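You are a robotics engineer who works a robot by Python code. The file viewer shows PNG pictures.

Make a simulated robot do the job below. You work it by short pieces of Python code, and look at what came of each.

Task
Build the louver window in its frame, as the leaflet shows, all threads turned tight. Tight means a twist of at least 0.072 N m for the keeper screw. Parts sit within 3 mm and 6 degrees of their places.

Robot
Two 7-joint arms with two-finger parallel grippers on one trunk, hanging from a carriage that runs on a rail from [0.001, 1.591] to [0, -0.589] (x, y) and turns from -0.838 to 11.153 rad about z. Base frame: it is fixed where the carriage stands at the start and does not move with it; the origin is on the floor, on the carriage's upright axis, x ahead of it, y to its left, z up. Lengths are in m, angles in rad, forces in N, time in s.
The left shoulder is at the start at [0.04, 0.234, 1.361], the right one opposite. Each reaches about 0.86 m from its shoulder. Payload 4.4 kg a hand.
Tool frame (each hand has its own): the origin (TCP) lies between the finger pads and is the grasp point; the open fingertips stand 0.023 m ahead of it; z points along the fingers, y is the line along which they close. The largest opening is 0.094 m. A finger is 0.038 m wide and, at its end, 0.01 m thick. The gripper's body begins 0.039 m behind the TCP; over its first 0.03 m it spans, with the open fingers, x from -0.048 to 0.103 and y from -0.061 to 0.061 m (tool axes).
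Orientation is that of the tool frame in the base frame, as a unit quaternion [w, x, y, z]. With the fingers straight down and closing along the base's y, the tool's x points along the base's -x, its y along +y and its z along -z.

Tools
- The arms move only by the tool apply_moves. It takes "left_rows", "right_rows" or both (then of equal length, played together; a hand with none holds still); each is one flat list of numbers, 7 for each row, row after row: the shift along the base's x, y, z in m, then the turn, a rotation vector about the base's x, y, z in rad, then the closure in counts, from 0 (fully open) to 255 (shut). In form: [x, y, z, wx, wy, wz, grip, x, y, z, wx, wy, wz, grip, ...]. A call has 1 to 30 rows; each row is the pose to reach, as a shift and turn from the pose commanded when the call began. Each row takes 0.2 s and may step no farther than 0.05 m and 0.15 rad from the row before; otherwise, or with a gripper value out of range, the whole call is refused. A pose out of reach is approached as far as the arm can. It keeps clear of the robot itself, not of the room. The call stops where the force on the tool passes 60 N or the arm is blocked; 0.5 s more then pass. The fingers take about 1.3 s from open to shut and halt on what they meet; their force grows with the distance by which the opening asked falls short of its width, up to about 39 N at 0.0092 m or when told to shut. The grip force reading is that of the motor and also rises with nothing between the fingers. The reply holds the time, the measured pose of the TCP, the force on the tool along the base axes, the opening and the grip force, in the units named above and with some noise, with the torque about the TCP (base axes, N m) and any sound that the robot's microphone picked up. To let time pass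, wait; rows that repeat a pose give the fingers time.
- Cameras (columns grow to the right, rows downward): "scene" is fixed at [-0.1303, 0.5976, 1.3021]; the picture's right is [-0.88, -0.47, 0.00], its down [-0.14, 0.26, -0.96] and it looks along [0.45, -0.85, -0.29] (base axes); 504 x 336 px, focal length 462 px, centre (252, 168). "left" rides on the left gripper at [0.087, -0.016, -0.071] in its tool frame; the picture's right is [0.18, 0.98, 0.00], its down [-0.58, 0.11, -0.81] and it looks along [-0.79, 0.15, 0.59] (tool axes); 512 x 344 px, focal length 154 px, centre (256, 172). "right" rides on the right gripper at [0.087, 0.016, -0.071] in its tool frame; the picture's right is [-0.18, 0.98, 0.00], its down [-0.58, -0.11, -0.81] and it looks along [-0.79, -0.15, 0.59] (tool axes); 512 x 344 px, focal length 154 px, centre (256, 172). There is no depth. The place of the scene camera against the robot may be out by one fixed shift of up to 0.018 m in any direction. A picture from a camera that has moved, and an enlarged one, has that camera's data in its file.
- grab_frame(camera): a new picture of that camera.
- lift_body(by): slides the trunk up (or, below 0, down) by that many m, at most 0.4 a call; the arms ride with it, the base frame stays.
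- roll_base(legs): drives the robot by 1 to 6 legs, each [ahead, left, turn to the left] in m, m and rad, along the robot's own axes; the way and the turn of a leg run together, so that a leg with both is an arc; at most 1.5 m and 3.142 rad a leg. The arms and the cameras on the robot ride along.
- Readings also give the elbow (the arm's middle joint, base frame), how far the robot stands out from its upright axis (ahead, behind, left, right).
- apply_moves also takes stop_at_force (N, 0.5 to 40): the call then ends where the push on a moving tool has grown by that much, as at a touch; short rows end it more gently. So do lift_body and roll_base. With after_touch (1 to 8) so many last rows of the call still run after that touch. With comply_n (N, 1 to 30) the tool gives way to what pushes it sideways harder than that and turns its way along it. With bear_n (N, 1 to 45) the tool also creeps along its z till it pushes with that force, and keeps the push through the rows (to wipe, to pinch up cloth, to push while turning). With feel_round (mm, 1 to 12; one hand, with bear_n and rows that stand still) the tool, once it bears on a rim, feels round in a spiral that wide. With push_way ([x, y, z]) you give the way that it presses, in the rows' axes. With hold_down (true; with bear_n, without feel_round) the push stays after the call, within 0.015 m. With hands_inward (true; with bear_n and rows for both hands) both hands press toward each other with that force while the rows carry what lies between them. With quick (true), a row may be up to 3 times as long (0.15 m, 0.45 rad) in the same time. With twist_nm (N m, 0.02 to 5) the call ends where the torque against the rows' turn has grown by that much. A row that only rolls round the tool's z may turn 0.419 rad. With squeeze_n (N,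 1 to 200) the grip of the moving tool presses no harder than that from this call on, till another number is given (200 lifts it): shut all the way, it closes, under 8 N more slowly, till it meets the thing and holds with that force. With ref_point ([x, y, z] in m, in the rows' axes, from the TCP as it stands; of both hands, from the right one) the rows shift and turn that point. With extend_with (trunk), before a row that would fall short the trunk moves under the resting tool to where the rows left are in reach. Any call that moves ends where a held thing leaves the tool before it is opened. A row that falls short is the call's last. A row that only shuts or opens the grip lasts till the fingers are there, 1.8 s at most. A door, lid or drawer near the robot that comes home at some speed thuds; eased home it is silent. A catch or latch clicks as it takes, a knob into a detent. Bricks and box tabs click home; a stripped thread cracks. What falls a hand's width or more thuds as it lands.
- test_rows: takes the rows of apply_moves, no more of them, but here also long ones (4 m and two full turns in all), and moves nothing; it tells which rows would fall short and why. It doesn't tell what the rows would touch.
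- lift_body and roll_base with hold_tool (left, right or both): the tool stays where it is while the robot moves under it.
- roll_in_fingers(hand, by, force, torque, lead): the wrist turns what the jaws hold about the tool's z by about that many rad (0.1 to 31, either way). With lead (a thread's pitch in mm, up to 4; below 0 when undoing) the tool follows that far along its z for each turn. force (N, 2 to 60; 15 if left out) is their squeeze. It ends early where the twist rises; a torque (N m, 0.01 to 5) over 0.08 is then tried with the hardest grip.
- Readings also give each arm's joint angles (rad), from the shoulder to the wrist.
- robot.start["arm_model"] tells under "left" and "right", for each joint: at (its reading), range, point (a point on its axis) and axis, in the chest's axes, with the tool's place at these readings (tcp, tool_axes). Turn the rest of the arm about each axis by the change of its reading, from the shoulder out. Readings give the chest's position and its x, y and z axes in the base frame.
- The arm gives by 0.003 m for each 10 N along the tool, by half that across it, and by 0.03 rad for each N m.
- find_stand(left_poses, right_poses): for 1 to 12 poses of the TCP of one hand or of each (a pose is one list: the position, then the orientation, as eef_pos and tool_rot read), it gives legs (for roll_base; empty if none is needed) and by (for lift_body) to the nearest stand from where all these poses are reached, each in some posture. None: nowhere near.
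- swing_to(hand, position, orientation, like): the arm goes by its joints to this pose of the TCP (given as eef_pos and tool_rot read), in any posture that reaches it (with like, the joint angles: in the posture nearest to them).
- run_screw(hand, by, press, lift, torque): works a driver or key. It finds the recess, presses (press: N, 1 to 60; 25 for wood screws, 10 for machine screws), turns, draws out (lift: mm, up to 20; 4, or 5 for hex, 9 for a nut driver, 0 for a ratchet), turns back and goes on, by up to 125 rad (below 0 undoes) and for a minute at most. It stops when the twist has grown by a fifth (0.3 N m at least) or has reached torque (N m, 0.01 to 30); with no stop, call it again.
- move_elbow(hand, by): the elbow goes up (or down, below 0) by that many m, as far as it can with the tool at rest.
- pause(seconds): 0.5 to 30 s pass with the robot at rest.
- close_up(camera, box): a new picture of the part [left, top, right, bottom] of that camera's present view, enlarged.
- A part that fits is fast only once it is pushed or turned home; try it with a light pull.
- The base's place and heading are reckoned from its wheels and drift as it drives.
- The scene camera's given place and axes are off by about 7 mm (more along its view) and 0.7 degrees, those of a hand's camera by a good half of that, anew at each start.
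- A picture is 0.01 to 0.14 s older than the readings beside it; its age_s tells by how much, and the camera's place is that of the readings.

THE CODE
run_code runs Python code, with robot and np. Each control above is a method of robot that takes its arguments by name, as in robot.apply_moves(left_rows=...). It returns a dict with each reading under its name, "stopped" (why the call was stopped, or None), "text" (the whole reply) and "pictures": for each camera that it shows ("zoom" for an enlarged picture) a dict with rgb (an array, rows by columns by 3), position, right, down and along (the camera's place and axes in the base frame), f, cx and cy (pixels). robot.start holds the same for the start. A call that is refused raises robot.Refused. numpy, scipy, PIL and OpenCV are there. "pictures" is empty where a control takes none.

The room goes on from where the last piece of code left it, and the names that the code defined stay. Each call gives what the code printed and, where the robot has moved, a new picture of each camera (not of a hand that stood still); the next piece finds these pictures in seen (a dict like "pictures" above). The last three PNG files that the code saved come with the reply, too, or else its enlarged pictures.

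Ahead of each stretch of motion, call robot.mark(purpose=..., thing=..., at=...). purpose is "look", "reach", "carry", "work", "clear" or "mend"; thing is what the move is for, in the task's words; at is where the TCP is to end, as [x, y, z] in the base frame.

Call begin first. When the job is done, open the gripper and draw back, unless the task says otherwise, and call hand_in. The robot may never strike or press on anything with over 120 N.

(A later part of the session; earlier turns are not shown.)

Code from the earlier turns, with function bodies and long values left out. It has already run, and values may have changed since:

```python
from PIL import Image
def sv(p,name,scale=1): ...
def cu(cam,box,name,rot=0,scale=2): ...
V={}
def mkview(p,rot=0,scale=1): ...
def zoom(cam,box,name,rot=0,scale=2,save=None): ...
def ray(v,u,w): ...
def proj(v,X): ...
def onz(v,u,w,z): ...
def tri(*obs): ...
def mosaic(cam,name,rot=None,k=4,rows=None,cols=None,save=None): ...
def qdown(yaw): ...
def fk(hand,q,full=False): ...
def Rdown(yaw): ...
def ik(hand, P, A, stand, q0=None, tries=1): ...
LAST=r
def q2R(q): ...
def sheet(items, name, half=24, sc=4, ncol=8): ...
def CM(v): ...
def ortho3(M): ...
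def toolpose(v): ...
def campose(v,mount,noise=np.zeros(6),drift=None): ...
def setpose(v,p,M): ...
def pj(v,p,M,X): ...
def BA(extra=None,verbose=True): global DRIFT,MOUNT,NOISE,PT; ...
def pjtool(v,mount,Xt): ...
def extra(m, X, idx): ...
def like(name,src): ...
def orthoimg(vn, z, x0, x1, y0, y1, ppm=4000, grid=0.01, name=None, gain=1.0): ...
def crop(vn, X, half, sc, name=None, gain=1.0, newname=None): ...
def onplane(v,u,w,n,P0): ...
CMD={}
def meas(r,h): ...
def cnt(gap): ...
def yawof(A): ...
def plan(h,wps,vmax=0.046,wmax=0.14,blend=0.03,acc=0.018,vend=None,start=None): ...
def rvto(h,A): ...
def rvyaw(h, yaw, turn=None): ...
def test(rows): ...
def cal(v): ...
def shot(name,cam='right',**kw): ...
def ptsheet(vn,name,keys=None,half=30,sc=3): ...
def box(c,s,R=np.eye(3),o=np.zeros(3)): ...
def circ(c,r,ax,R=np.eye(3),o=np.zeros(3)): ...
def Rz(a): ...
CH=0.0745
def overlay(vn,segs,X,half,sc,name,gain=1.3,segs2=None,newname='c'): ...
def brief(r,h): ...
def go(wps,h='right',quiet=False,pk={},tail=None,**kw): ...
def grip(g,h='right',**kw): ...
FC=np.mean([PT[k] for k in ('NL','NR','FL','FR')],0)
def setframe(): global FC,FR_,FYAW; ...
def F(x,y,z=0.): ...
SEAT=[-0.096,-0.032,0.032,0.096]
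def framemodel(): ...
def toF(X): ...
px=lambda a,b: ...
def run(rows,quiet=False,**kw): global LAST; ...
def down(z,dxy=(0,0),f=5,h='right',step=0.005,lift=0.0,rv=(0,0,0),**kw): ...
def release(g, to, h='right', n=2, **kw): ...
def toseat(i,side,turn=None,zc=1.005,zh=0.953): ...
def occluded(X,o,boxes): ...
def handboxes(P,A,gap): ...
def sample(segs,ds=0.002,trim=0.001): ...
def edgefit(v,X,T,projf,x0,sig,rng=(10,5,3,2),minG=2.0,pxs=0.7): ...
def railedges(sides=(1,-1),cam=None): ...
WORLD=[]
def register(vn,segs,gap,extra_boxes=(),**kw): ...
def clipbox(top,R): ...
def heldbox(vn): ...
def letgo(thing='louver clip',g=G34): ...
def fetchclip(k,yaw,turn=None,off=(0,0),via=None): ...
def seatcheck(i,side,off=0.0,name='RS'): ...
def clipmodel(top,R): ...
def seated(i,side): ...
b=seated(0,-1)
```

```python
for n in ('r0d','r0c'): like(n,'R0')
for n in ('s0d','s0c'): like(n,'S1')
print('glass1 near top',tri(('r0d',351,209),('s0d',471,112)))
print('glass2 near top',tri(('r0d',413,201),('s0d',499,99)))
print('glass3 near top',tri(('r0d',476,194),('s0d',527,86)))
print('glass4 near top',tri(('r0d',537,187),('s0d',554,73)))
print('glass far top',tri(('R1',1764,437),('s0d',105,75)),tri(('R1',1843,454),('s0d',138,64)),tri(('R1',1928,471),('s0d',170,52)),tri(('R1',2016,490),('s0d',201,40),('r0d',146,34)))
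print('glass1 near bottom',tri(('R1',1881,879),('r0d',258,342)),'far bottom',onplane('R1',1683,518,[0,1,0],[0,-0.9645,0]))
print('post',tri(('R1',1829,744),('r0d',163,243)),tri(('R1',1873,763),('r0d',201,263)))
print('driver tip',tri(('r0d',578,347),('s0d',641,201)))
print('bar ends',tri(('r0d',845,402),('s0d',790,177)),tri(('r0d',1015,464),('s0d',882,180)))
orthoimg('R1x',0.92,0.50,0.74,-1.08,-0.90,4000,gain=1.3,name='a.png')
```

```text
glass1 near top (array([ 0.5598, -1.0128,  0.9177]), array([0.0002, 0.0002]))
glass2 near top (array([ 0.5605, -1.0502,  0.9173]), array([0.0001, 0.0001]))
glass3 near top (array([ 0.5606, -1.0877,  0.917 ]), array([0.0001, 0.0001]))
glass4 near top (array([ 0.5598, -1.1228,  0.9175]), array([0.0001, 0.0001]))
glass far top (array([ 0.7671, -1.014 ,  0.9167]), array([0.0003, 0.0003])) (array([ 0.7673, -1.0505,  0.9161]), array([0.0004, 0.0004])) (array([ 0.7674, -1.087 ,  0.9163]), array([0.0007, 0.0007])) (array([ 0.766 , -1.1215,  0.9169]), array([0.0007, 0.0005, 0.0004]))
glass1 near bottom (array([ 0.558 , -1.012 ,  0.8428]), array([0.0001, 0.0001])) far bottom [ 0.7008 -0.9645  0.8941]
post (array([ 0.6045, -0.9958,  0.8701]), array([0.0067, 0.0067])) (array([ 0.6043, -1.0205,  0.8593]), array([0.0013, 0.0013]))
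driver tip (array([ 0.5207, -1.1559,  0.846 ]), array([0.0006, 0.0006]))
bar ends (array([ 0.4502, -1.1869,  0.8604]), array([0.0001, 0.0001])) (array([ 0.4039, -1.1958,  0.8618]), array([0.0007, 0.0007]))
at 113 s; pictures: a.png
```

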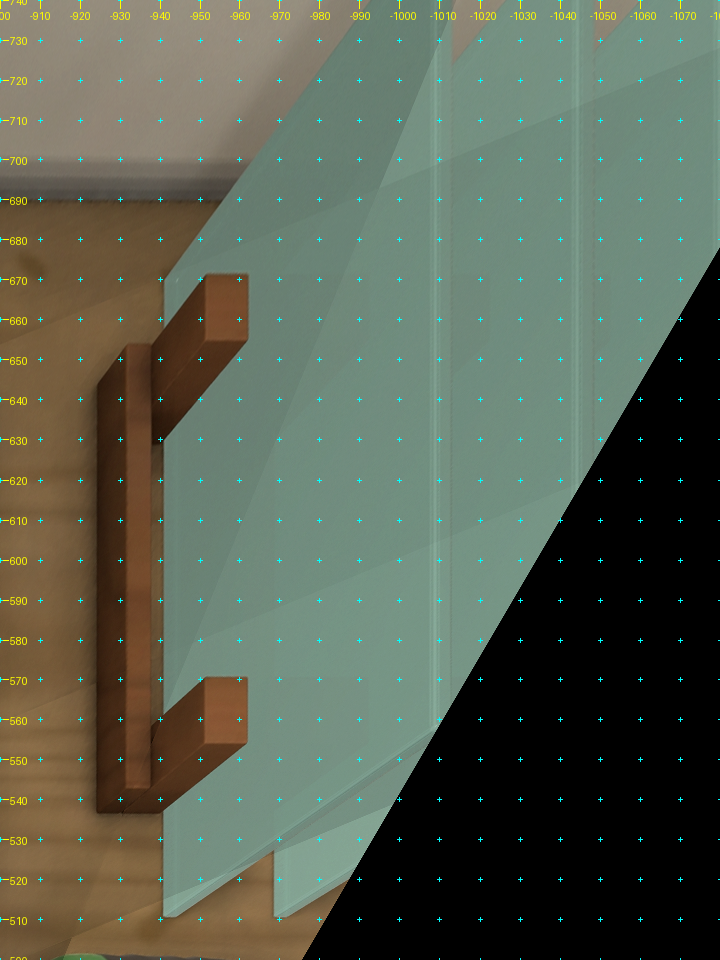

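```python
G29=cnt(0.030)
letgo(g=G29); WORLD.append(clipbox(F(SEAT[0],-0.1003,-0.0268+CH),Rz(np.pi/2)))
p=CMD['right'][0]; B=(PT['bL']+PT['bR'])/2; dd=PT['bL']-PT['bR']; yw=np.arctan2(dd[1],dd[0]); print(B,yw)
B[2]=0.8682
robot.mark(purpose='reach',thing='keeper strip',at=list(B))
r=go([([p[0],p[1],0.975],None,None),([B[0],B[1],0.965],rvyaw('right',yw),None),(B,None,None)],pk=dict(blend=0.02,vend=0.006),tail=255,squeeze_n=35)
v=shot('R11'); crop('R11',(1024,560),(260,300),1.5,'a.png',1.2)
```

```text
[ 0.3864 -0.478   0.849 ] 1.567192470903243
R t=118.0 pos [ 0.3859 -0.4784  0.8687] yaw 1.5736 tilt [0.0028 0.    ] err [-0.5 -0.4  0.5] F [0.3, 0.5, 0.5] T [0.13, 0.01, 0.01] gap 0.0216 gf 33.7 elbow [ 0.39 -0.8   1.09] q [ 0.42  0.66 -1.14  1.89  0.65 -1.48  0.08] chest z 1.3655
R11 tool [ 0.3865 -0.4785  0.8684] yaw 1.5703 tilt [-0.0009 -0.0018] err [ 0.  -0.5  0.2]
at 118 s; pictures: scene, right, a.png
```

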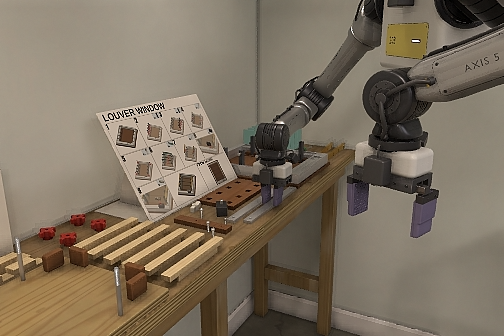

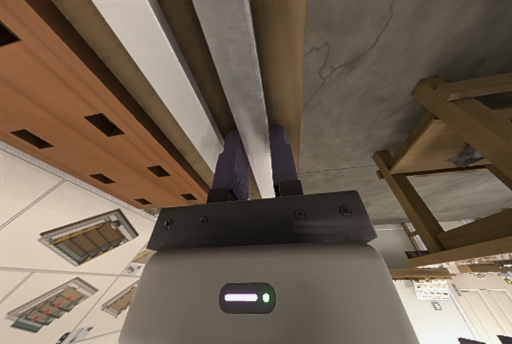

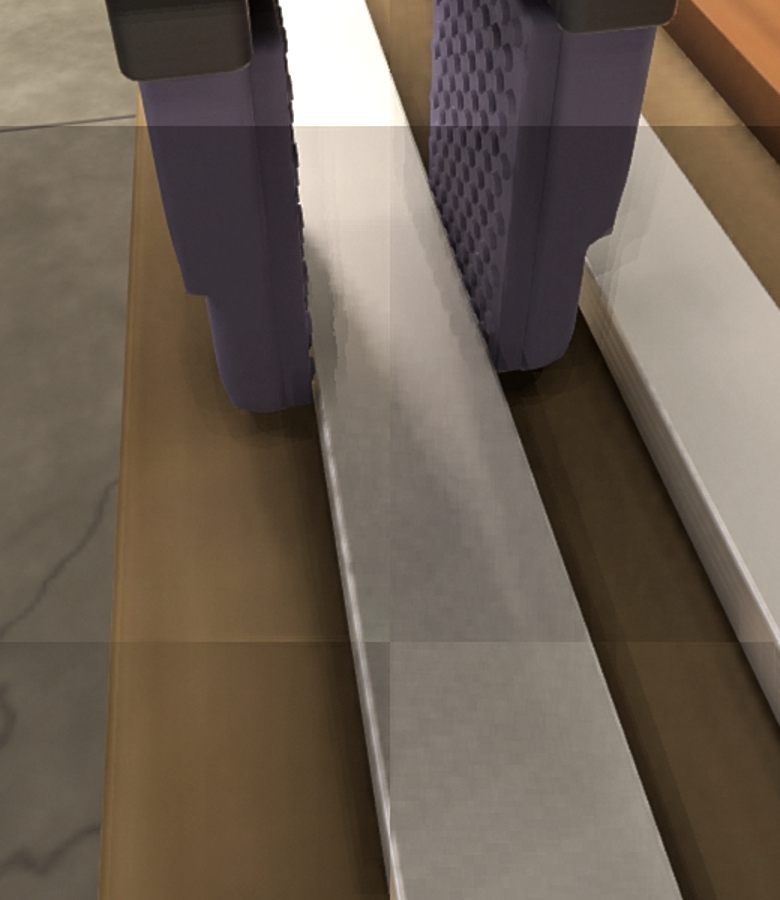

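```python
Pg=(toolpose(V['R11'])[0]+np.array(LAST['right_eef_pos']))/2; Ag=toolpose(V['R11'])[1]
SC=(PT['bL']+PT['bR'])/2; INH=Ag.T@(SC-Pg); INH[1]=0; print('strip top middle in hand',INH)
def stripmodel(top,R):
    o=np.array(top,float); return box([0,0,-0.004],[0.289,0.022,0.008],R,o)+circ([0.128,0,0],0.0035,2,R,o)+circ([-0.128,0,0],0.0035,2,R,o)
p=CMD['right'][0]; tg=F(0,-0.136); tg[2]=0.955; rv=rvyaw('right',FYAW)
robot.mark(purpose='carry',thing='keeper strip',at=list(F(0,-0.122,0.029)))
r=go([([p[0],p[1],0.968],None,None),([0.43,-0.74,0.972],rv*0.8,None),([tg[0],tg[1],0.968],rv,None),(tg,None,None)],pk=dict(blend=[0.03,0.06,0.01],vmax=0.04,wmax=0.12,acc=0.01,vend=0.006))
def scenez(X,hw,name='s',scale=2):
    S=V['S1']; u,w=proj(S,X); u=(u-S['cx'])/S['f']*461.6+252; w=(w-S['cy'])/S['f']*461.6+168
    return cal(zoom('scene',[u-hw,w-hw*2/3,u+hw,w+hw*2/3],name,0,scale))
shot('R12'); P,A=register('R12',railedges((-1,)),0.022,[(toolpose(V['R12'])[0]-[0,0,0.024],[0.295,0.026,0.012],np.eye(3))])
sm=stripmodel(P+A@INH,A@Rdown(0).T)
overlay('R12',framemodel(),(1024,620),(420,400),1.2,'a.png',1.2,segs2=sm)
scenez(P-[0,0,0.03],54); overlay('s',framemodel(),(504,336),(500,330),1,'b.png',1.2,segs2=sm)
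```

```text
strip top middle in hand [-0.0005  0.      0.0196]
R t=123.0 pos [ 0.5636 -0.9249  0.9541] yaw -0.0040 tilt [-0.002  0.004] err [ 0.1 -0.6 -0.9] F [0.4, 0.1, -1.3] T [0.05, 0.0, -0.02] gap 0.0216 gf 33.1 elbow [ 0.39 -1.01  1.38] q [-0.13  1.68 -0.82  1.66  1.64 -0.62  0.6 ] chest z 1.3657
R12 tool [ 0.564  -0.9232  0.9547] yaw -0.0008 tilt [-0.0007  0.0053] err [ 0.5  1.1 -0.3]
R12 registered [ 0.3  0.2 -3.8  0.1 -0.  -2.1] n=45/111 med|e|=0.21px inl=1.00 tool [ 0.5643 -0.923   0.9508]
at 123 s; pictures: scene, right, a.png, b.png
```

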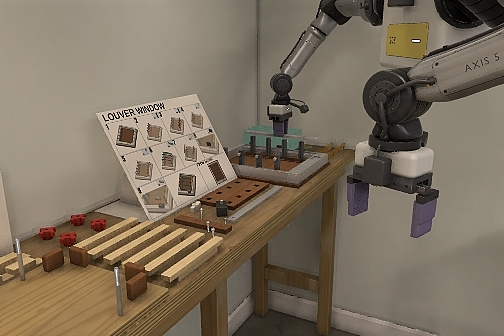

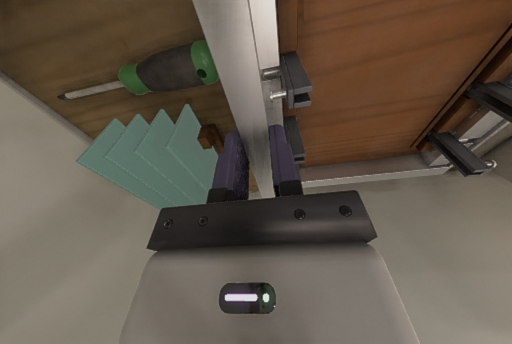

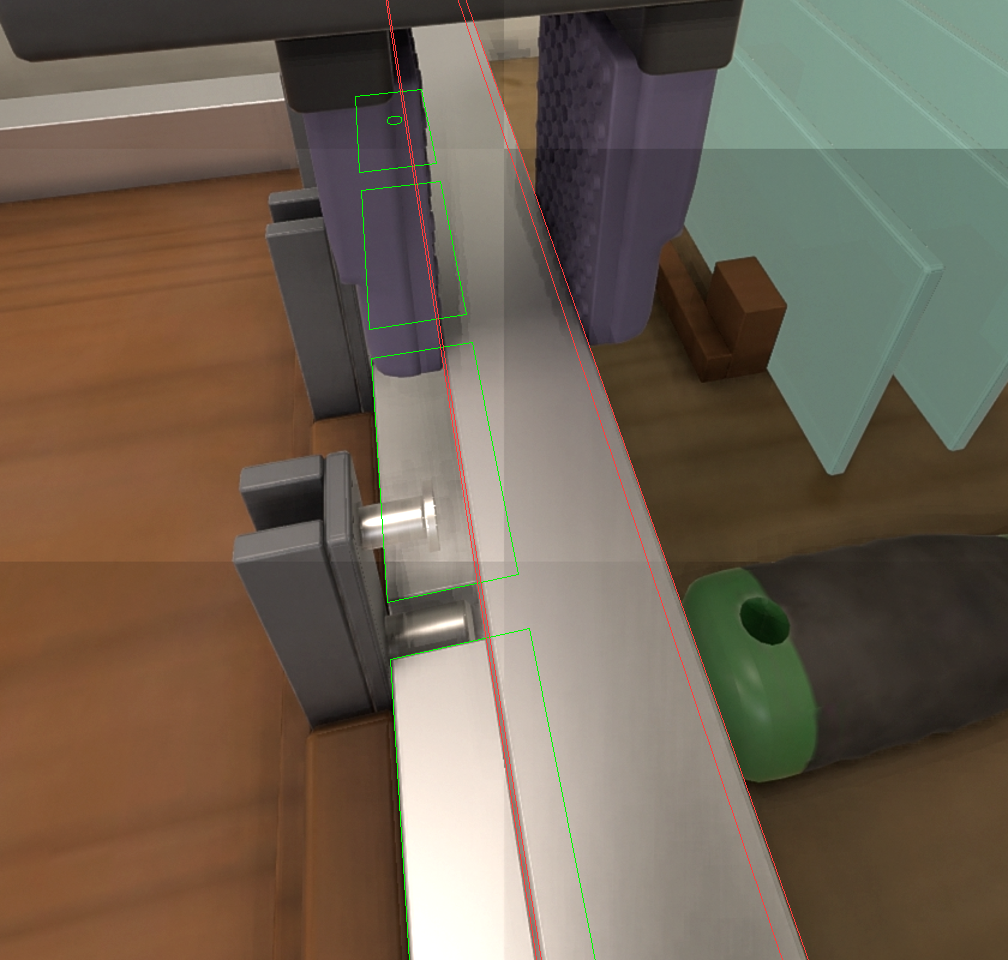

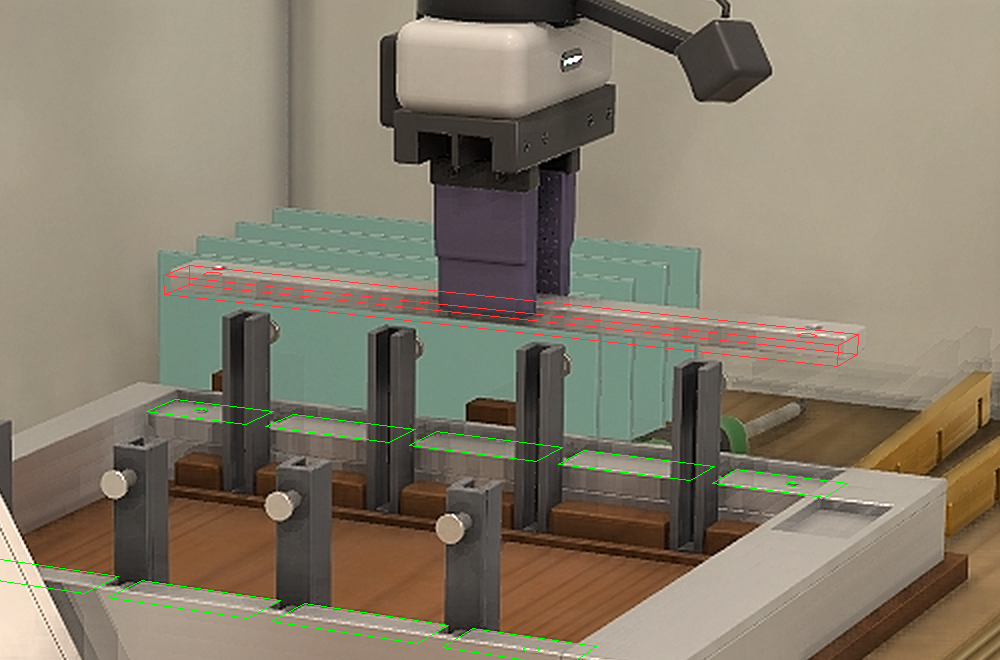

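```python
def pair(a,b,name):
    im=Image.new('RGB',(a.width+b.width,max(a.height,b.height))); im.paste(a,(0,0)); im.paste(b,(a.width,0)); im.save(name)
P,A=toolpose(V['R12']); P=np.array([0.5638,-0.9235,0.9544]); sm=stripmodel(P+A@INH,A@Rdown(0).T)
scenez([0.44,-0.92,0.905],21); a=overlay('s',framemodel(),(504,336),(330,330),1,None,1.2,segs2=sm)
scenez([0.69,-0.92,0.905],21); b=overlay('s',framemodel(),(504,336),(330,330),1,None,1.2,segs2=sm); pair(b,a,'a.png')
```

```text
at 123 s; pictures: a.png
```

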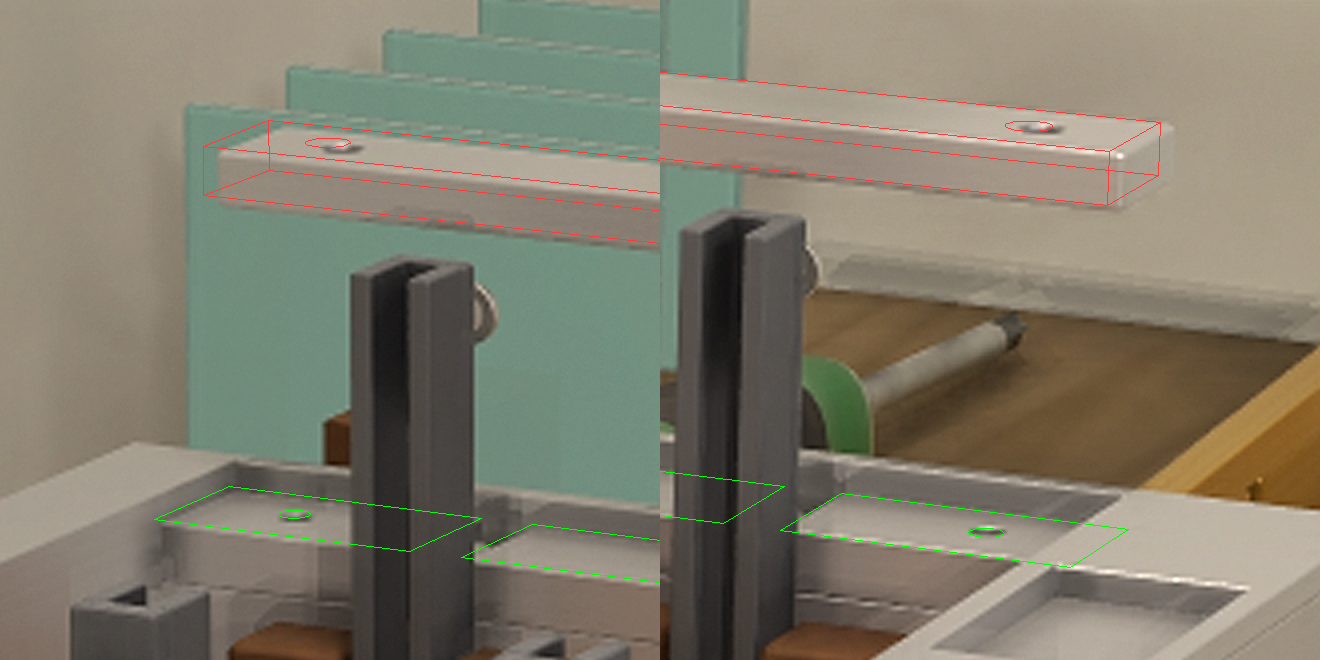

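```python
p=CMD['right'][0]; x=p[0]+0.0014
r=go([([x,p[1],0.919],[0,-0.008,0],None),([x,p[1]+0.0128,0.917],None,None),([x,p[1]+0.0128,0.9125],None,None)],pk=dict(blend=0.004,vmax=0.012,acc=0.004),stop_at_force=6)
shot('R12'); P,A=toolpose(V['R12']); P=(P+np.array(r['right_eef_pos']))/2
def stripcheck(side,P,A,INH):
    sm=stripmodel(P+A@INH,A@Rdown(0).T); print('model middle in frame',toF(P+A@INH)*1000)
    scenez(F(-0.128,side*0.122,0.01),21); a=overlay('s',framemodel(),(504,336),(250,200),1,None,1.2,segs2=sm)
    scenez(F(0.128 if side<0 else 0.03,side*0.122,0.01),21); b=overlay('s',framemodel(),(504,336),(250,200),1,None,1.2,segs2=sm); pair(b,a,'b.png')
    overlay('R12',framemodel(),(1024,620),(420,400),1.0,'a.png',1.2,segs2=sm)
stripcheck(-1,P+[-0.002,0,0],A,INH)
```

```text
R t=125.5 pos [ 0.5642 -0.91    0.9137] yaw -0.0020 tilt [ 0.002 -0.004] err [-0.7  1.5  1.2] F [-0.4, -0.3, -1.6] T [-0.03, -0.01, 0.04] gap 0.0216 gf 33.6 elbow [ 0.39 -1.01  1.33] q [-0.12  1.54 -0.78  1.59  1.5  -0.67  0.65] chest z 1.3657
R12 tool [ 0.5645 -0.9102  0.9127] yaw -0.0012 tilt [ 0.0024 -0.0028] err [-0.4  1.3  0.2]
model middle in frame [  -0.6528 -121.7568   16.9768]
at 126 s; pictures: scene, right, b.png, a.png
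```

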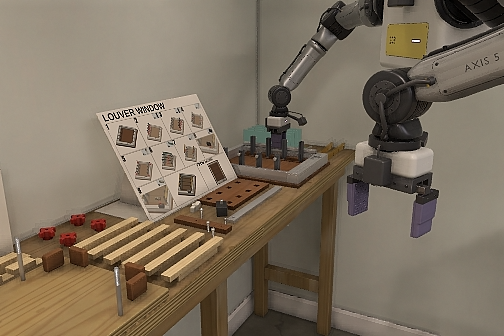

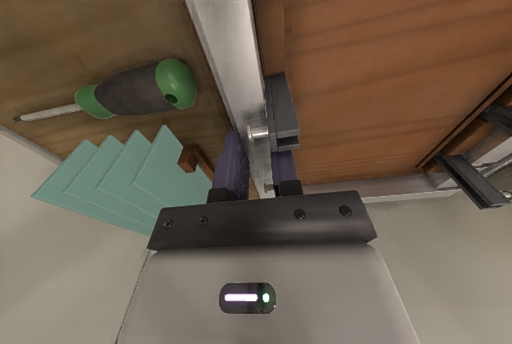

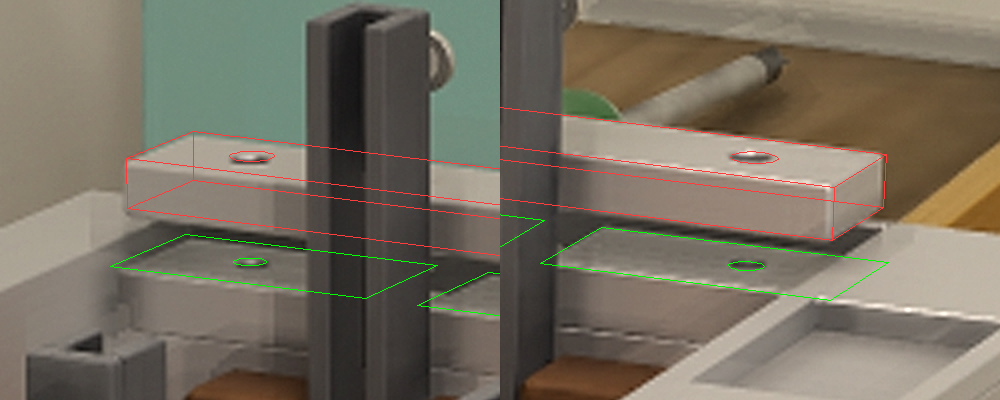

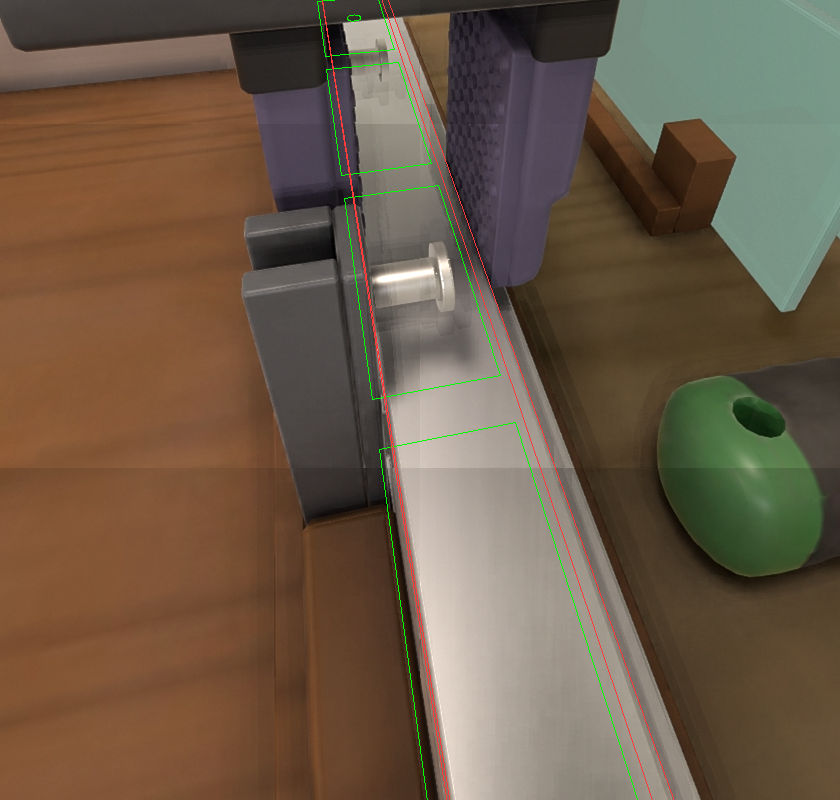

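```python
def frameedges():
    s=railedges((1,-1))
    for sg in (1,-1):
        s.append(np.array([F(-0.14,sg*0.1374,0.005),F(0.14,sg*0.1374,0.005)]))
    s.append(np.array([F(0.1455,-0.13,0.005),F(0.1455,0.13,0.005)])); s.append(np.array([F(-0.1455,-0.13,0.005),F(-0.1455,0.13,0.005)]))
    return s
P0,A0=toolpose(V['R12']); hb=(P0+A0@INH-[0,0,0.004],[0.292,0.0225,0.0085],A0@Rdown(0).T)
P,A=register('R12',frameedges(),0.022,[hb],rng=(12,6,3,2))
print(toF(P+A@INH)*1000, yawof(A)-FYAW)
overlay('R12',frameedges(),(750,600),(620,400),1.0,'a.png',1.4,segs2=stripmodel(P+A@INH,A@Rdown(0).T))
```

```text
R12 registered [ 0.5  1.1 -1.3  4.8 -7.6  0.6] n=164/320 med|e|=0.25px inl=0.91 tool [ 0.565  -0.9091  0.9114]
[   2.1026 -120.6776   15.197 ] 0.002356647822021037
at 126 s; pictures: a.png
```

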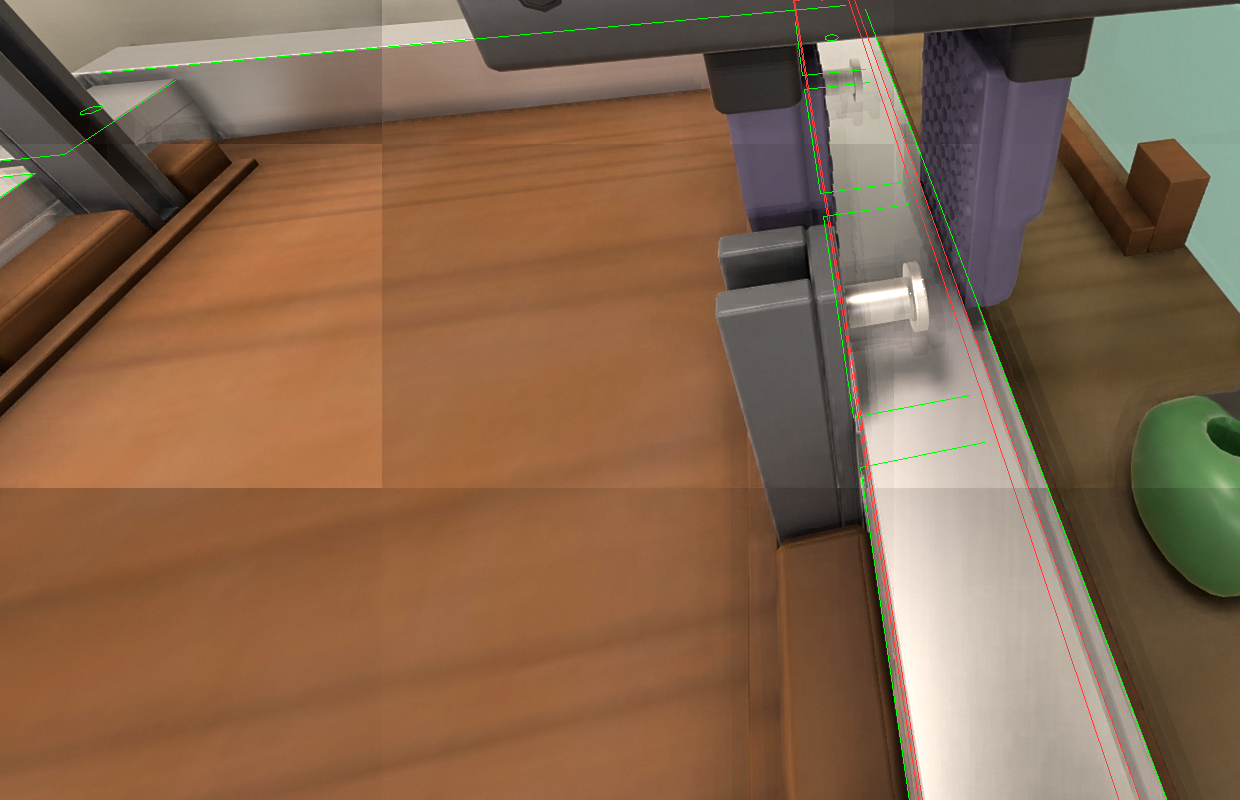

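```python
r=down(0.9015,(0.0,-0.0009),step=0.002,f=5)
shot('R12'); P,A=toolpose(V['R12']); P=(P+np.array(r['right_eef_pos']))/2; stripcheck(-1,P+[-0.0014,0.0008,0],A,INH)
```

```text
R t=127.5 pos [ 0.5648 -0.9127  0.905 ] yaw -0.0020 tilt [ 0.002 -0.002] err [-0.1 -0.3  0. ] F [0.4, -0.1, -0.2] T [0.01, 0.07, 0.0] gap 0.0216 gf 33.0 elbow [ 0.38 -1.01  1.32] q [-0.11  1.52 -0.78  1.57  1.5  -0.68  0.64] chest z 1.3656
   > stopped in row 7 (right hand): the force on the tool changed by as much as was asked; the commanded pose now lies on the row's line, as far along as the tool got
R12 tool [ 0.5653 -0.911   0.9047] yaw -0.0031 tilt [ 0.0017 -0.002 ] err [ 0.4  1.4 -0.3]
model middle in frame [   0.6407 -122.7272    8.6477]
at 128 s; pictures: scene, right, b.png, a.png
```

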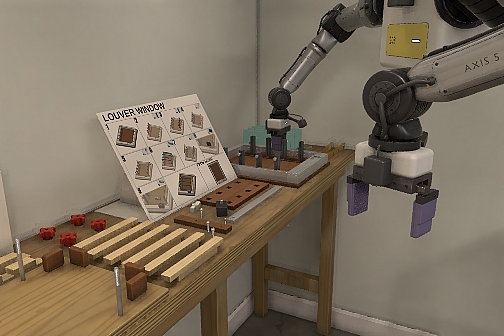

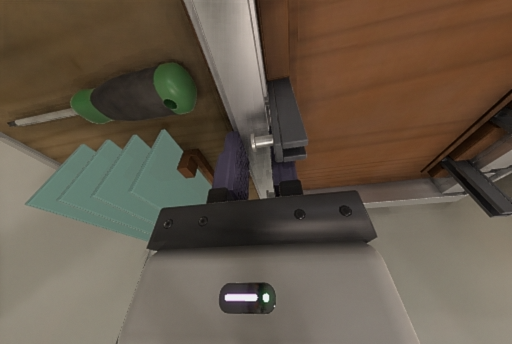

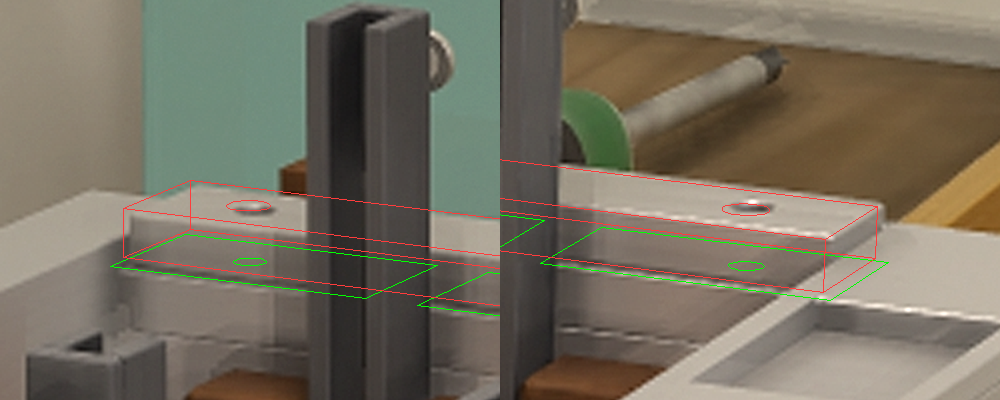

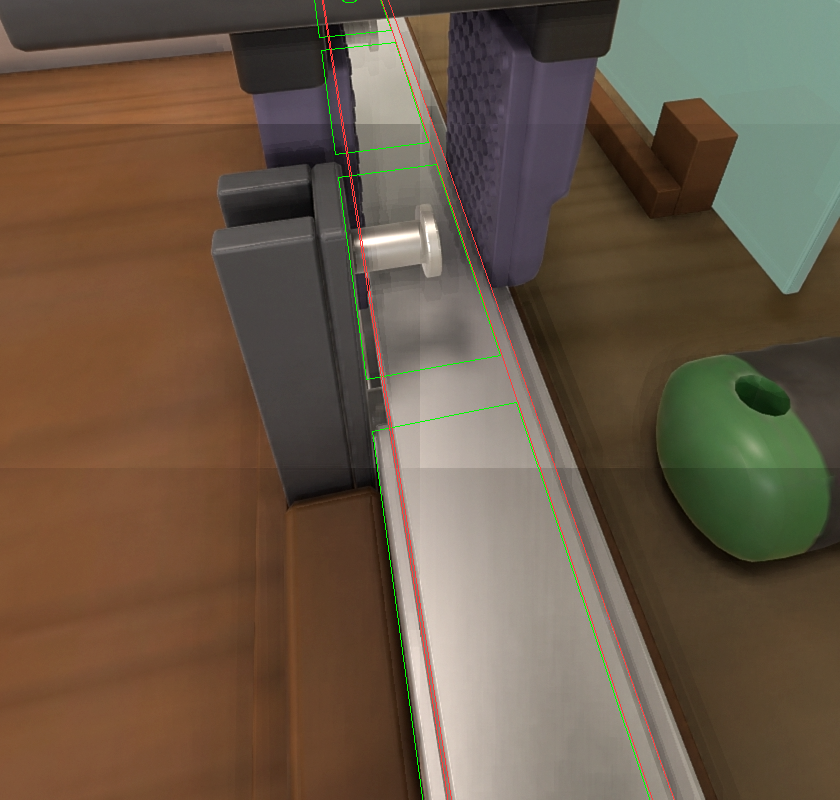

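```python
V['R13']=V['R12']
letgo('keeper strip',G29)
p=CMD['right'][0]; B=(PT['aL']+PT['aR'])/2; dd=PT['aL']-PT['aR']; yw=np.arctan2(dd[1],dd[0]); B[2]=0.8678
robot.mark(purpose='reach',thing='keeper strip',at=list(B))
r=go([([p[0],p[1],0.975],None,None),([B[0],B[1],0.965],rvyaw('right',yw),None),(B,None,None)],pk=dict(blend=0.015,vend=0.006),tail=255)
v=shot('R11'); Pg=(toolpose(v)[0]+np.array(r['right_eef_pos']))/2; Ag=toolpose(v)[1]
INH=Ag.T@((PT['aL']+PT['aR'])/2-Pg); INH[1]=0; print('in hand',INH)
if 0.020<r['right_finger_gap']<0.023 and not r['stopped']:
    p=CMD['right'][0]; tg=F(0,0.134); tg[2]=0.955; rv=rvyaw('right',FYAW)
    robot.mark(purpose='carry',thing='keeper strip',at=list(F(0,0.122,0.029)))
    r=go([([p[0],p[1],0.968],None,None),([0.44,-0.66,0.972],rv*0.97,None),([tg[0],tg[1],0.968],rv,None),(tg,None,None)],pk=dict(blend=[0.03,0.02,0.01],vmax=0.04,wmax=0.12,acc=0.01,vend=0.006))
    shot('R12'); P,A=toolpose(V['R12']); P=(P+np.array(r['right_eef_pos']))/2
    sm=stripmodel(P+A@INH,A@Rdown(0).T); print(toF(P+A@INH)*1000)
    overlay('R12',framemodel(),(1024,620),(420,400),1.0,'a.png',1.2,segs2=sm)
    scenez(F(-0.128,0.128,0.04),21); a=overlay('s',framemodel(),(504,336),(250,300),1,None,1.2,segs2=sm)
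    scenez(F(0.06,0.128,0.04),21); b=overlay('s',framemodel(),(504,336),(250,300),1,None,1.2,segs2=sm); pair(b,a,'b.png')
```

```text
R t=133.1 pos [ 0.4252 -0.4619  0.8682] yaw 1.5651 tilt [-0.0014 -0.0042] err [-0.6  2.   0.4] F [-0.8, -0.4, 0.8] T [0.04, 0.0, -0.01] gap 0.0216 gf 34.4 elbow [ 0.4  -0.79  1.08] q [ 0.44  0.61 -1.05  1.78  0.68 -1.49 -0.02] chest z 1.3657
R11 tool [ 0.4246 -0.4635  0.8684] yaw 1.5656 tilt [-0.0002 -0.0019] err [-1.2  0.4  0.6]
in hand [0.0012 0.     0.0194]
R t=134.6 pos [ 0.4263 -0.4674  0.9641] yaw 1.5256 tilt [ 0.0055 -0.0058] err [0.1 1.4 0.1] F [-0.4, 1.0, 0.6] T [-0.01, -0.02, 0.01] gap 0.0001 gf 6.5 elbow [ 0.42 -0.79  1.1 ] q [ 0.5   0.68 -0.97  2.02  0.79 -1.7   0.09] chest z 1.3648
   > stopped in row 6 (right hand): the held thing left the tool; the commanded pose is now the measured one
R12 tool [ 0.4264 -0.4684  0.9643] yaw 1.5228 tilt [ 0.0055 -0.0071] err [0.3 0.4 0.4]
[-138.3934  318.9128   68.2153]
at 135 s; pictures: scene, right, a.png, b.png
```

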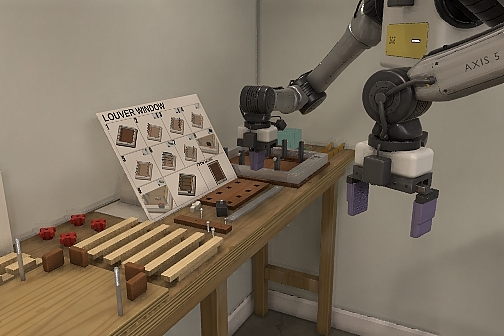

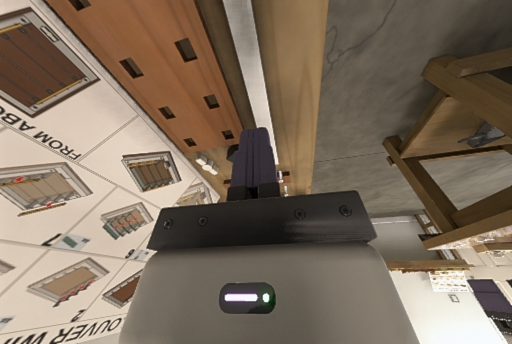

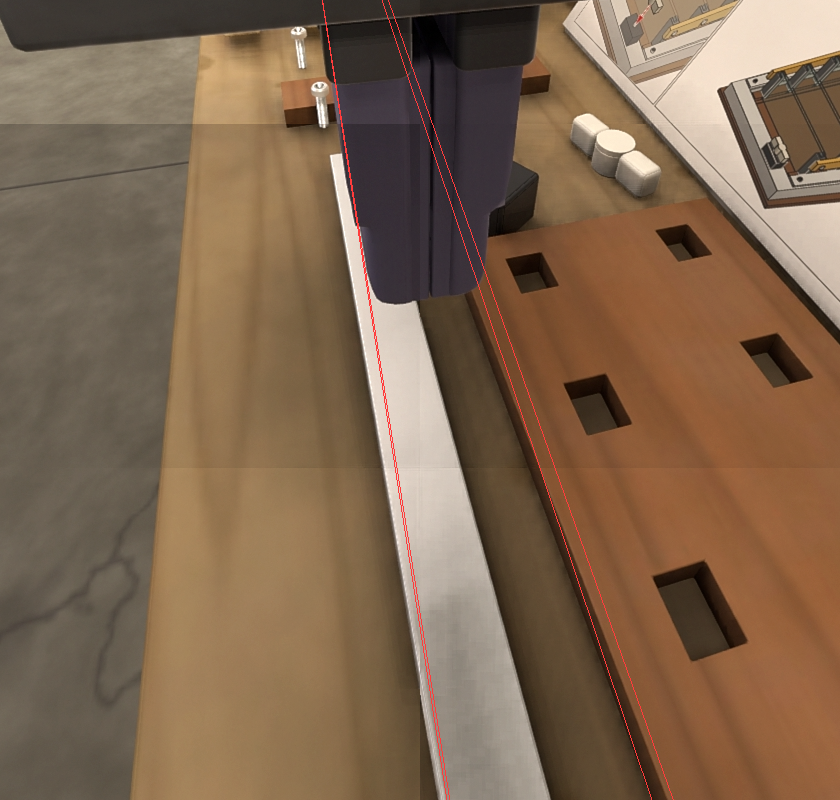

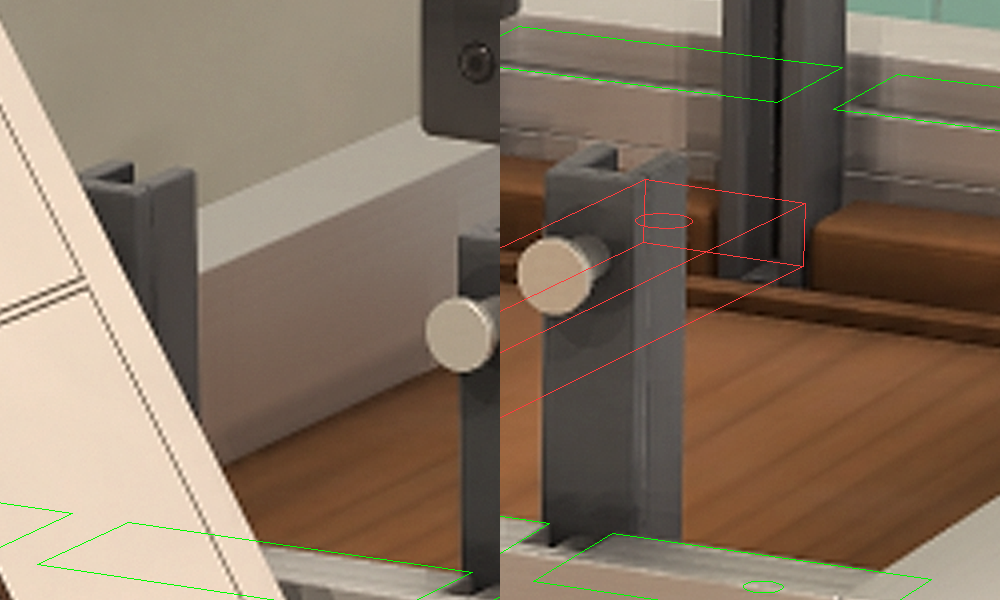

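```python
CMD['right']=((np.array(LAST['right_eef_pos'])+toolpose(V['R12'])[0])/2,toolpose(V['R12'])[1])
c0=(PT['aL']+PT['aR'])/2; sm=stripmodel(c0,Rz(yw))
scenez(PT['aL'],21); a=overlay('s',sm,(504,336),(300,200),1,None,1.2)
scenez(PT['aR'],21); b=overlay('s',sm,(504,336),(300,200),1,None,1.2); pair(a,b,'b.png')
overlay('R12',sm,(1024,620),(300,400),1.0,'a.png',1.2)
crop('R11',(1024,500),(200,130),2,'c.png',1.3)
print(LAST['text'])
```

```text
time_s: 134.6
left_eef_pos: [-0.0006, -0.0483, 1.0506]
left_tool_rot: [0.0, -0.564, 0.825, 0.0]
left_force: [0.8, 0.0, 0.4]
left_ft_torque: [-0.02, 0.01, 0.02]
left_finger_gap: 0.0939
left_gripper_force: 0.0
left_joint angles: [0.621, 1.6, -1.222, 2.377, 1.129, -1.15, 1.492]
left_elbow: [-0.2887, 0.0077, 1.3542]
right_eef_pos: [0.4263, -0.4674, 0.9641]
right_tool_rot: [0.004, -0.691, 0.723, 0.0]
right_force: [-0.4, 1.0, 0.6]
right_ft_torque: [-0.01, -0.02, 0.01]
right_finger_gap: 0.0001
right_gripper_force: 6.5
right_joint angles: [0.503, 0.681, -0.969, 2.023, 0.791, -1.702, 0.094]
right_elbow: [0.4205, -0.7941, 1.103]
right joints allow a turn about the tool's z of: [3.316, -3.491]
trunk travel left (down, up): [-0.582, 0.188]
robot x, y, heading: [-0.0, -0.5293, 0.583]
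stands out: [0.446, 0.094, 0.681, 0.529]
chest position: [0.0001, -0.532, 1.3648]
chest axes: [[0.8332, 0.553, 0.0003], [-0.553, 0.8332, 0.0005], [0.0, -0.0006, 1.0]]
stopped in row 6 (right hand): the held thing left the tool; the commanded pose is now the measured one
at 135 s; pictures: b.png, a.png, c.png
```

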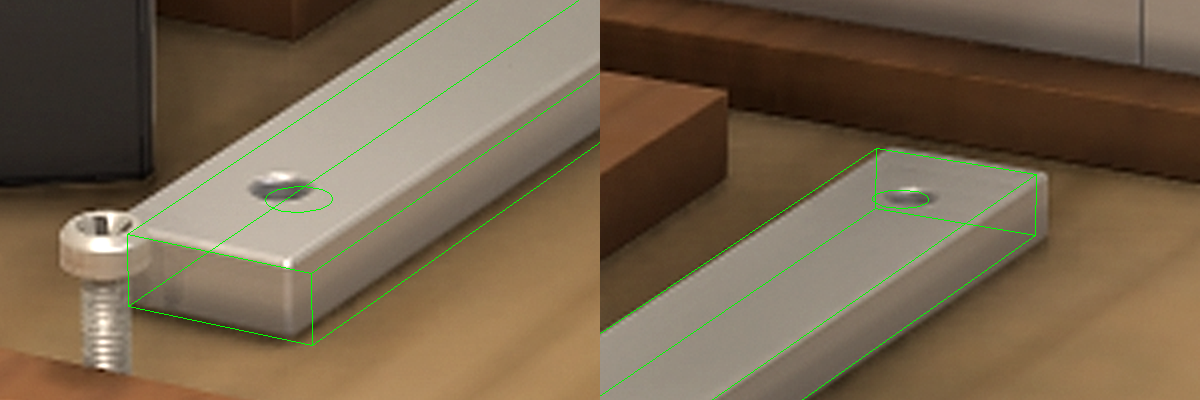

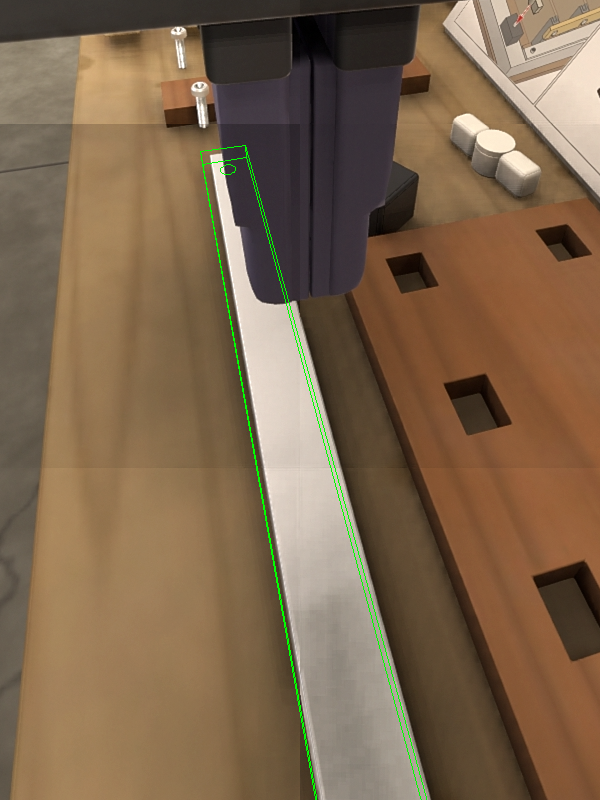

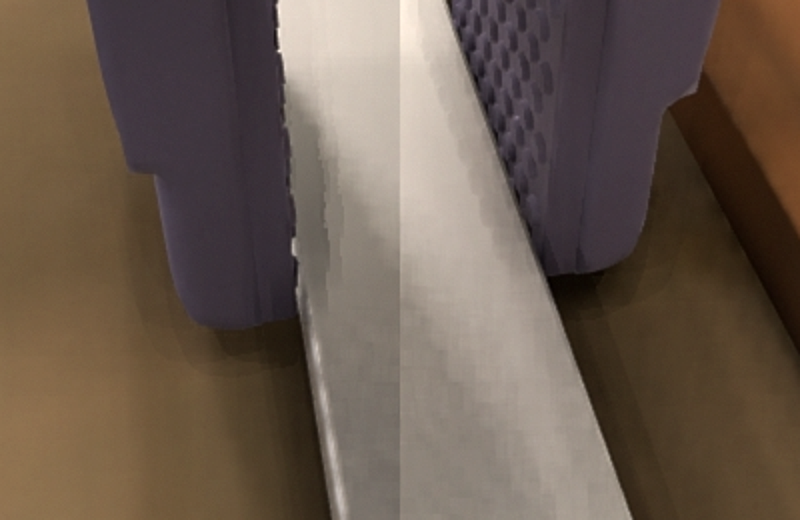

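```python
scenez(PT['aL'],21); hL=onz('s',204+281,136+188,0.849); hL0=onz('s',204+299.5,136+199.5,0.849)
scenez(PT['aR'],21); hR=onz('s',204+310,136+197,0.849); hR0=onz('s',204+301,136+199,0.849)
print(hL,hL0,hR,hR0,np.linalg.norm(hL-hR), 'corner',onz('R12',724+211,220+155,0.849))
SC=(hL+hR)/2; dd=hL-hR; yw=np.arctan2(dd[1],dd[0]); print(SC,yw)
overlay('R12',stripmodel(SC,Rz(yw)),(1024,620),(300,400),1.0,'a.png',1.2)
```

```text
[ 0.4294 -0.3377  0.849 ] [ 0.4261 -0.3359  0.849 ] [ 0.4247 -0.5931  0.849 ] [ 0.4254 -0.5919  0.849 ] 0.2554311133452998 corner [ 0.4198 -0.3233  0.849 ]
[ 0.427  -0.4654  0.849 ] 1.5525409218388786
at 135 s; pictures: a.png
```

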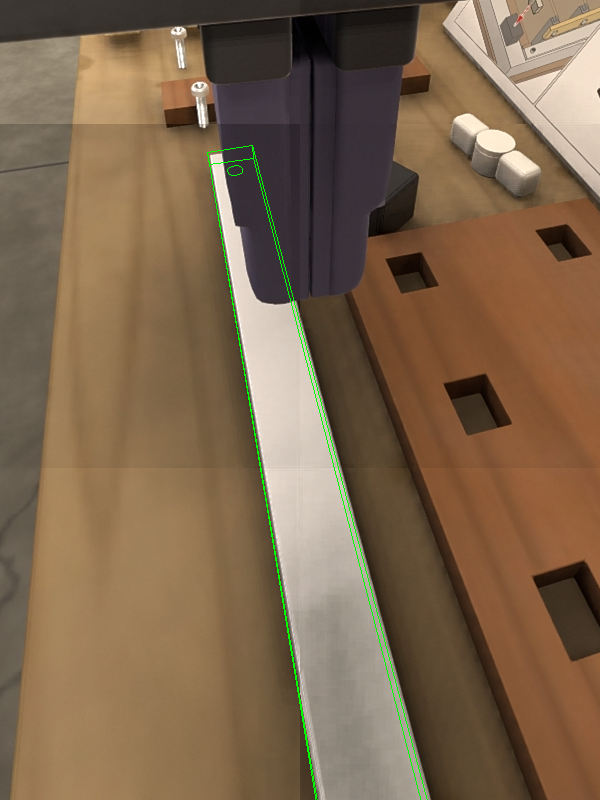

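```python
B=SC+[0.0004,0,0]; B[2]=0.8654
robot.mark(purpose='mend',thing='keeper strip',at=list(B))
r=go([([B[0],B[1],0.93],rvyaw('right',yw),cnt(0.032)),(B,None,None)],pk=dict(blend=0.01,vmax=0.02,acc=0.006,vend=0.004),tail=255,squeeze_n=28)
v=shot('R11'); Pg=(toolpose(v)[0]+np.array(r['right_eef_pos']))/2; Ag=toolpose(v)[1]
INH=Ag.T@(SC-Pg); INH[1]=0; print('in hand',INH); crop('R11',(1024,500),(200,130),2,'c.png',1.3)
```

```text
R t=137.9 pos [ 0.4263 -0.4665  0.8651] yaw 1.5482 tilt [ 0.0028 -0.    ] err [-1.1 -1.1 -0.3] F [-0.2, 0.5, 0.3] T [-0.16, 0.04, 0.01] gap 0.0219 gf 21.3 elbow [ 0.4  -0.79  1.08] q [ 0.43  0.62 -1.04  1.78  0.68 -1.48 -0.02] chest z 1.3654
R11 tool [ 0.4279 -0.4672  0.8643] yaw 1.5498 tilt [ 0.0027 -0.0019] err [ 0.4 -1.8 -1.1]
in hand [-0.0014  0.      0.0157]
at 138 s; pictures: scene, right, c.png
```

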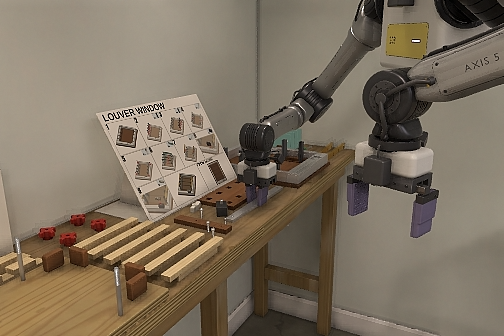

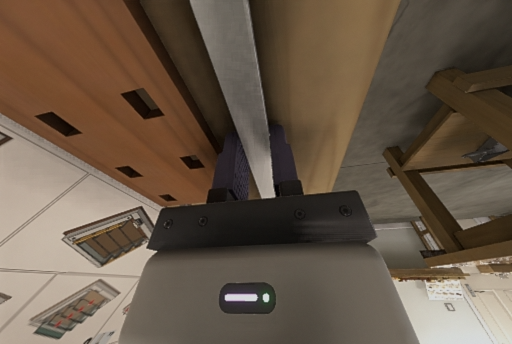

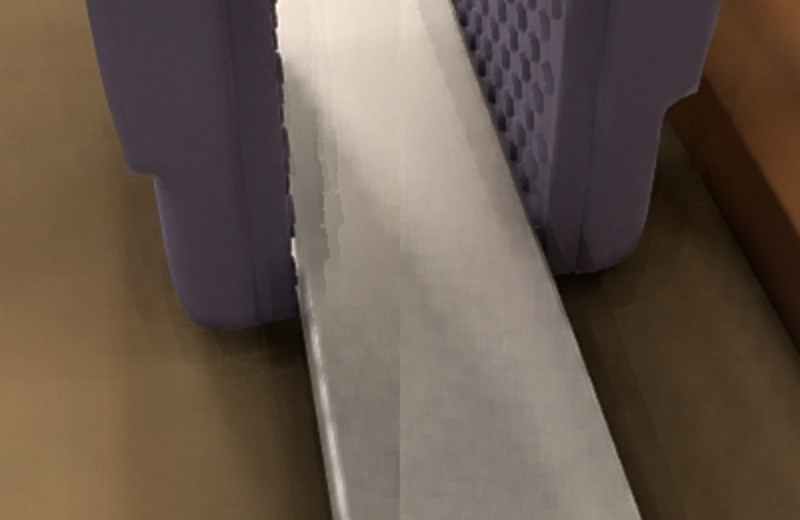

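```python
p=CMD['right'][0]; tg=F(0,0.134)-[0.0012,0,0]; tg[2]=0.951; rv=rvyaw('right',FYAW)
robot.mark(purpose='carry',thing='keeper strip',at=list(F(0,0.122,0.028)))
r=go([([p[0],p[1],0.962],None,None),([0.44,-0.66,0.966],rv*0.97,None),([tg[0],tg[1],0.962],rv,None),(tg,None,None)],pk=dict(blend=[0.03,0.02,0.01],vmax=0.035,wmax=0.11,acc=0.007,vend=0.006))
shot('R12'); P,A=toolpose(V['R12']); P=(P+np.array(r['right_eef_pos']))/2
sm=stripmodel(P+A@INH,A@Rdown(0).T); print(toF(P+A@INH)*1000)
overlay('R12',framemodel(),(1024,620),(420,400),1.0,'a.png',1.2,segs2=sm)
scenez(F(-0.128,0.128,0.04),21); a=overlay('s',framemodel(),(504,336),(250,300),1,None,1.2,segs2=sm)
scenez(F(0.06,0.128,0.04),21); b=overlay('s',framemodel(),(504,336),(250,300),1,None,1.2,segs2=sm); pair(b,a,'b.png')
```

```text
R t=143.1 pos [ 0.5625 -0.6569  0.9508] yaw -0.0040 tilt [0.    0.006] err [-0.6 -2.6 -0.2] F [-0.6, -0.8, -1.0] T [-0.03, -0.02, 0.03] gap 0.0219 gf 21.7 elbow [ 0.38 -0.92  1.15] q [ 0.14  0.96 -0.42  1.84  0.93 -1.52  1.05] chest z 1.3654
R12 tool [ 0.5628 -0.6565  0.951 ] yaw -0.0043 tilt [0.0002 0.0058] err [-0.3 -2.1 -0. ]
[ -0.3094 131.6324  58.5657]
at 143 s; pictures: scene, right, a.png, b.png
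```

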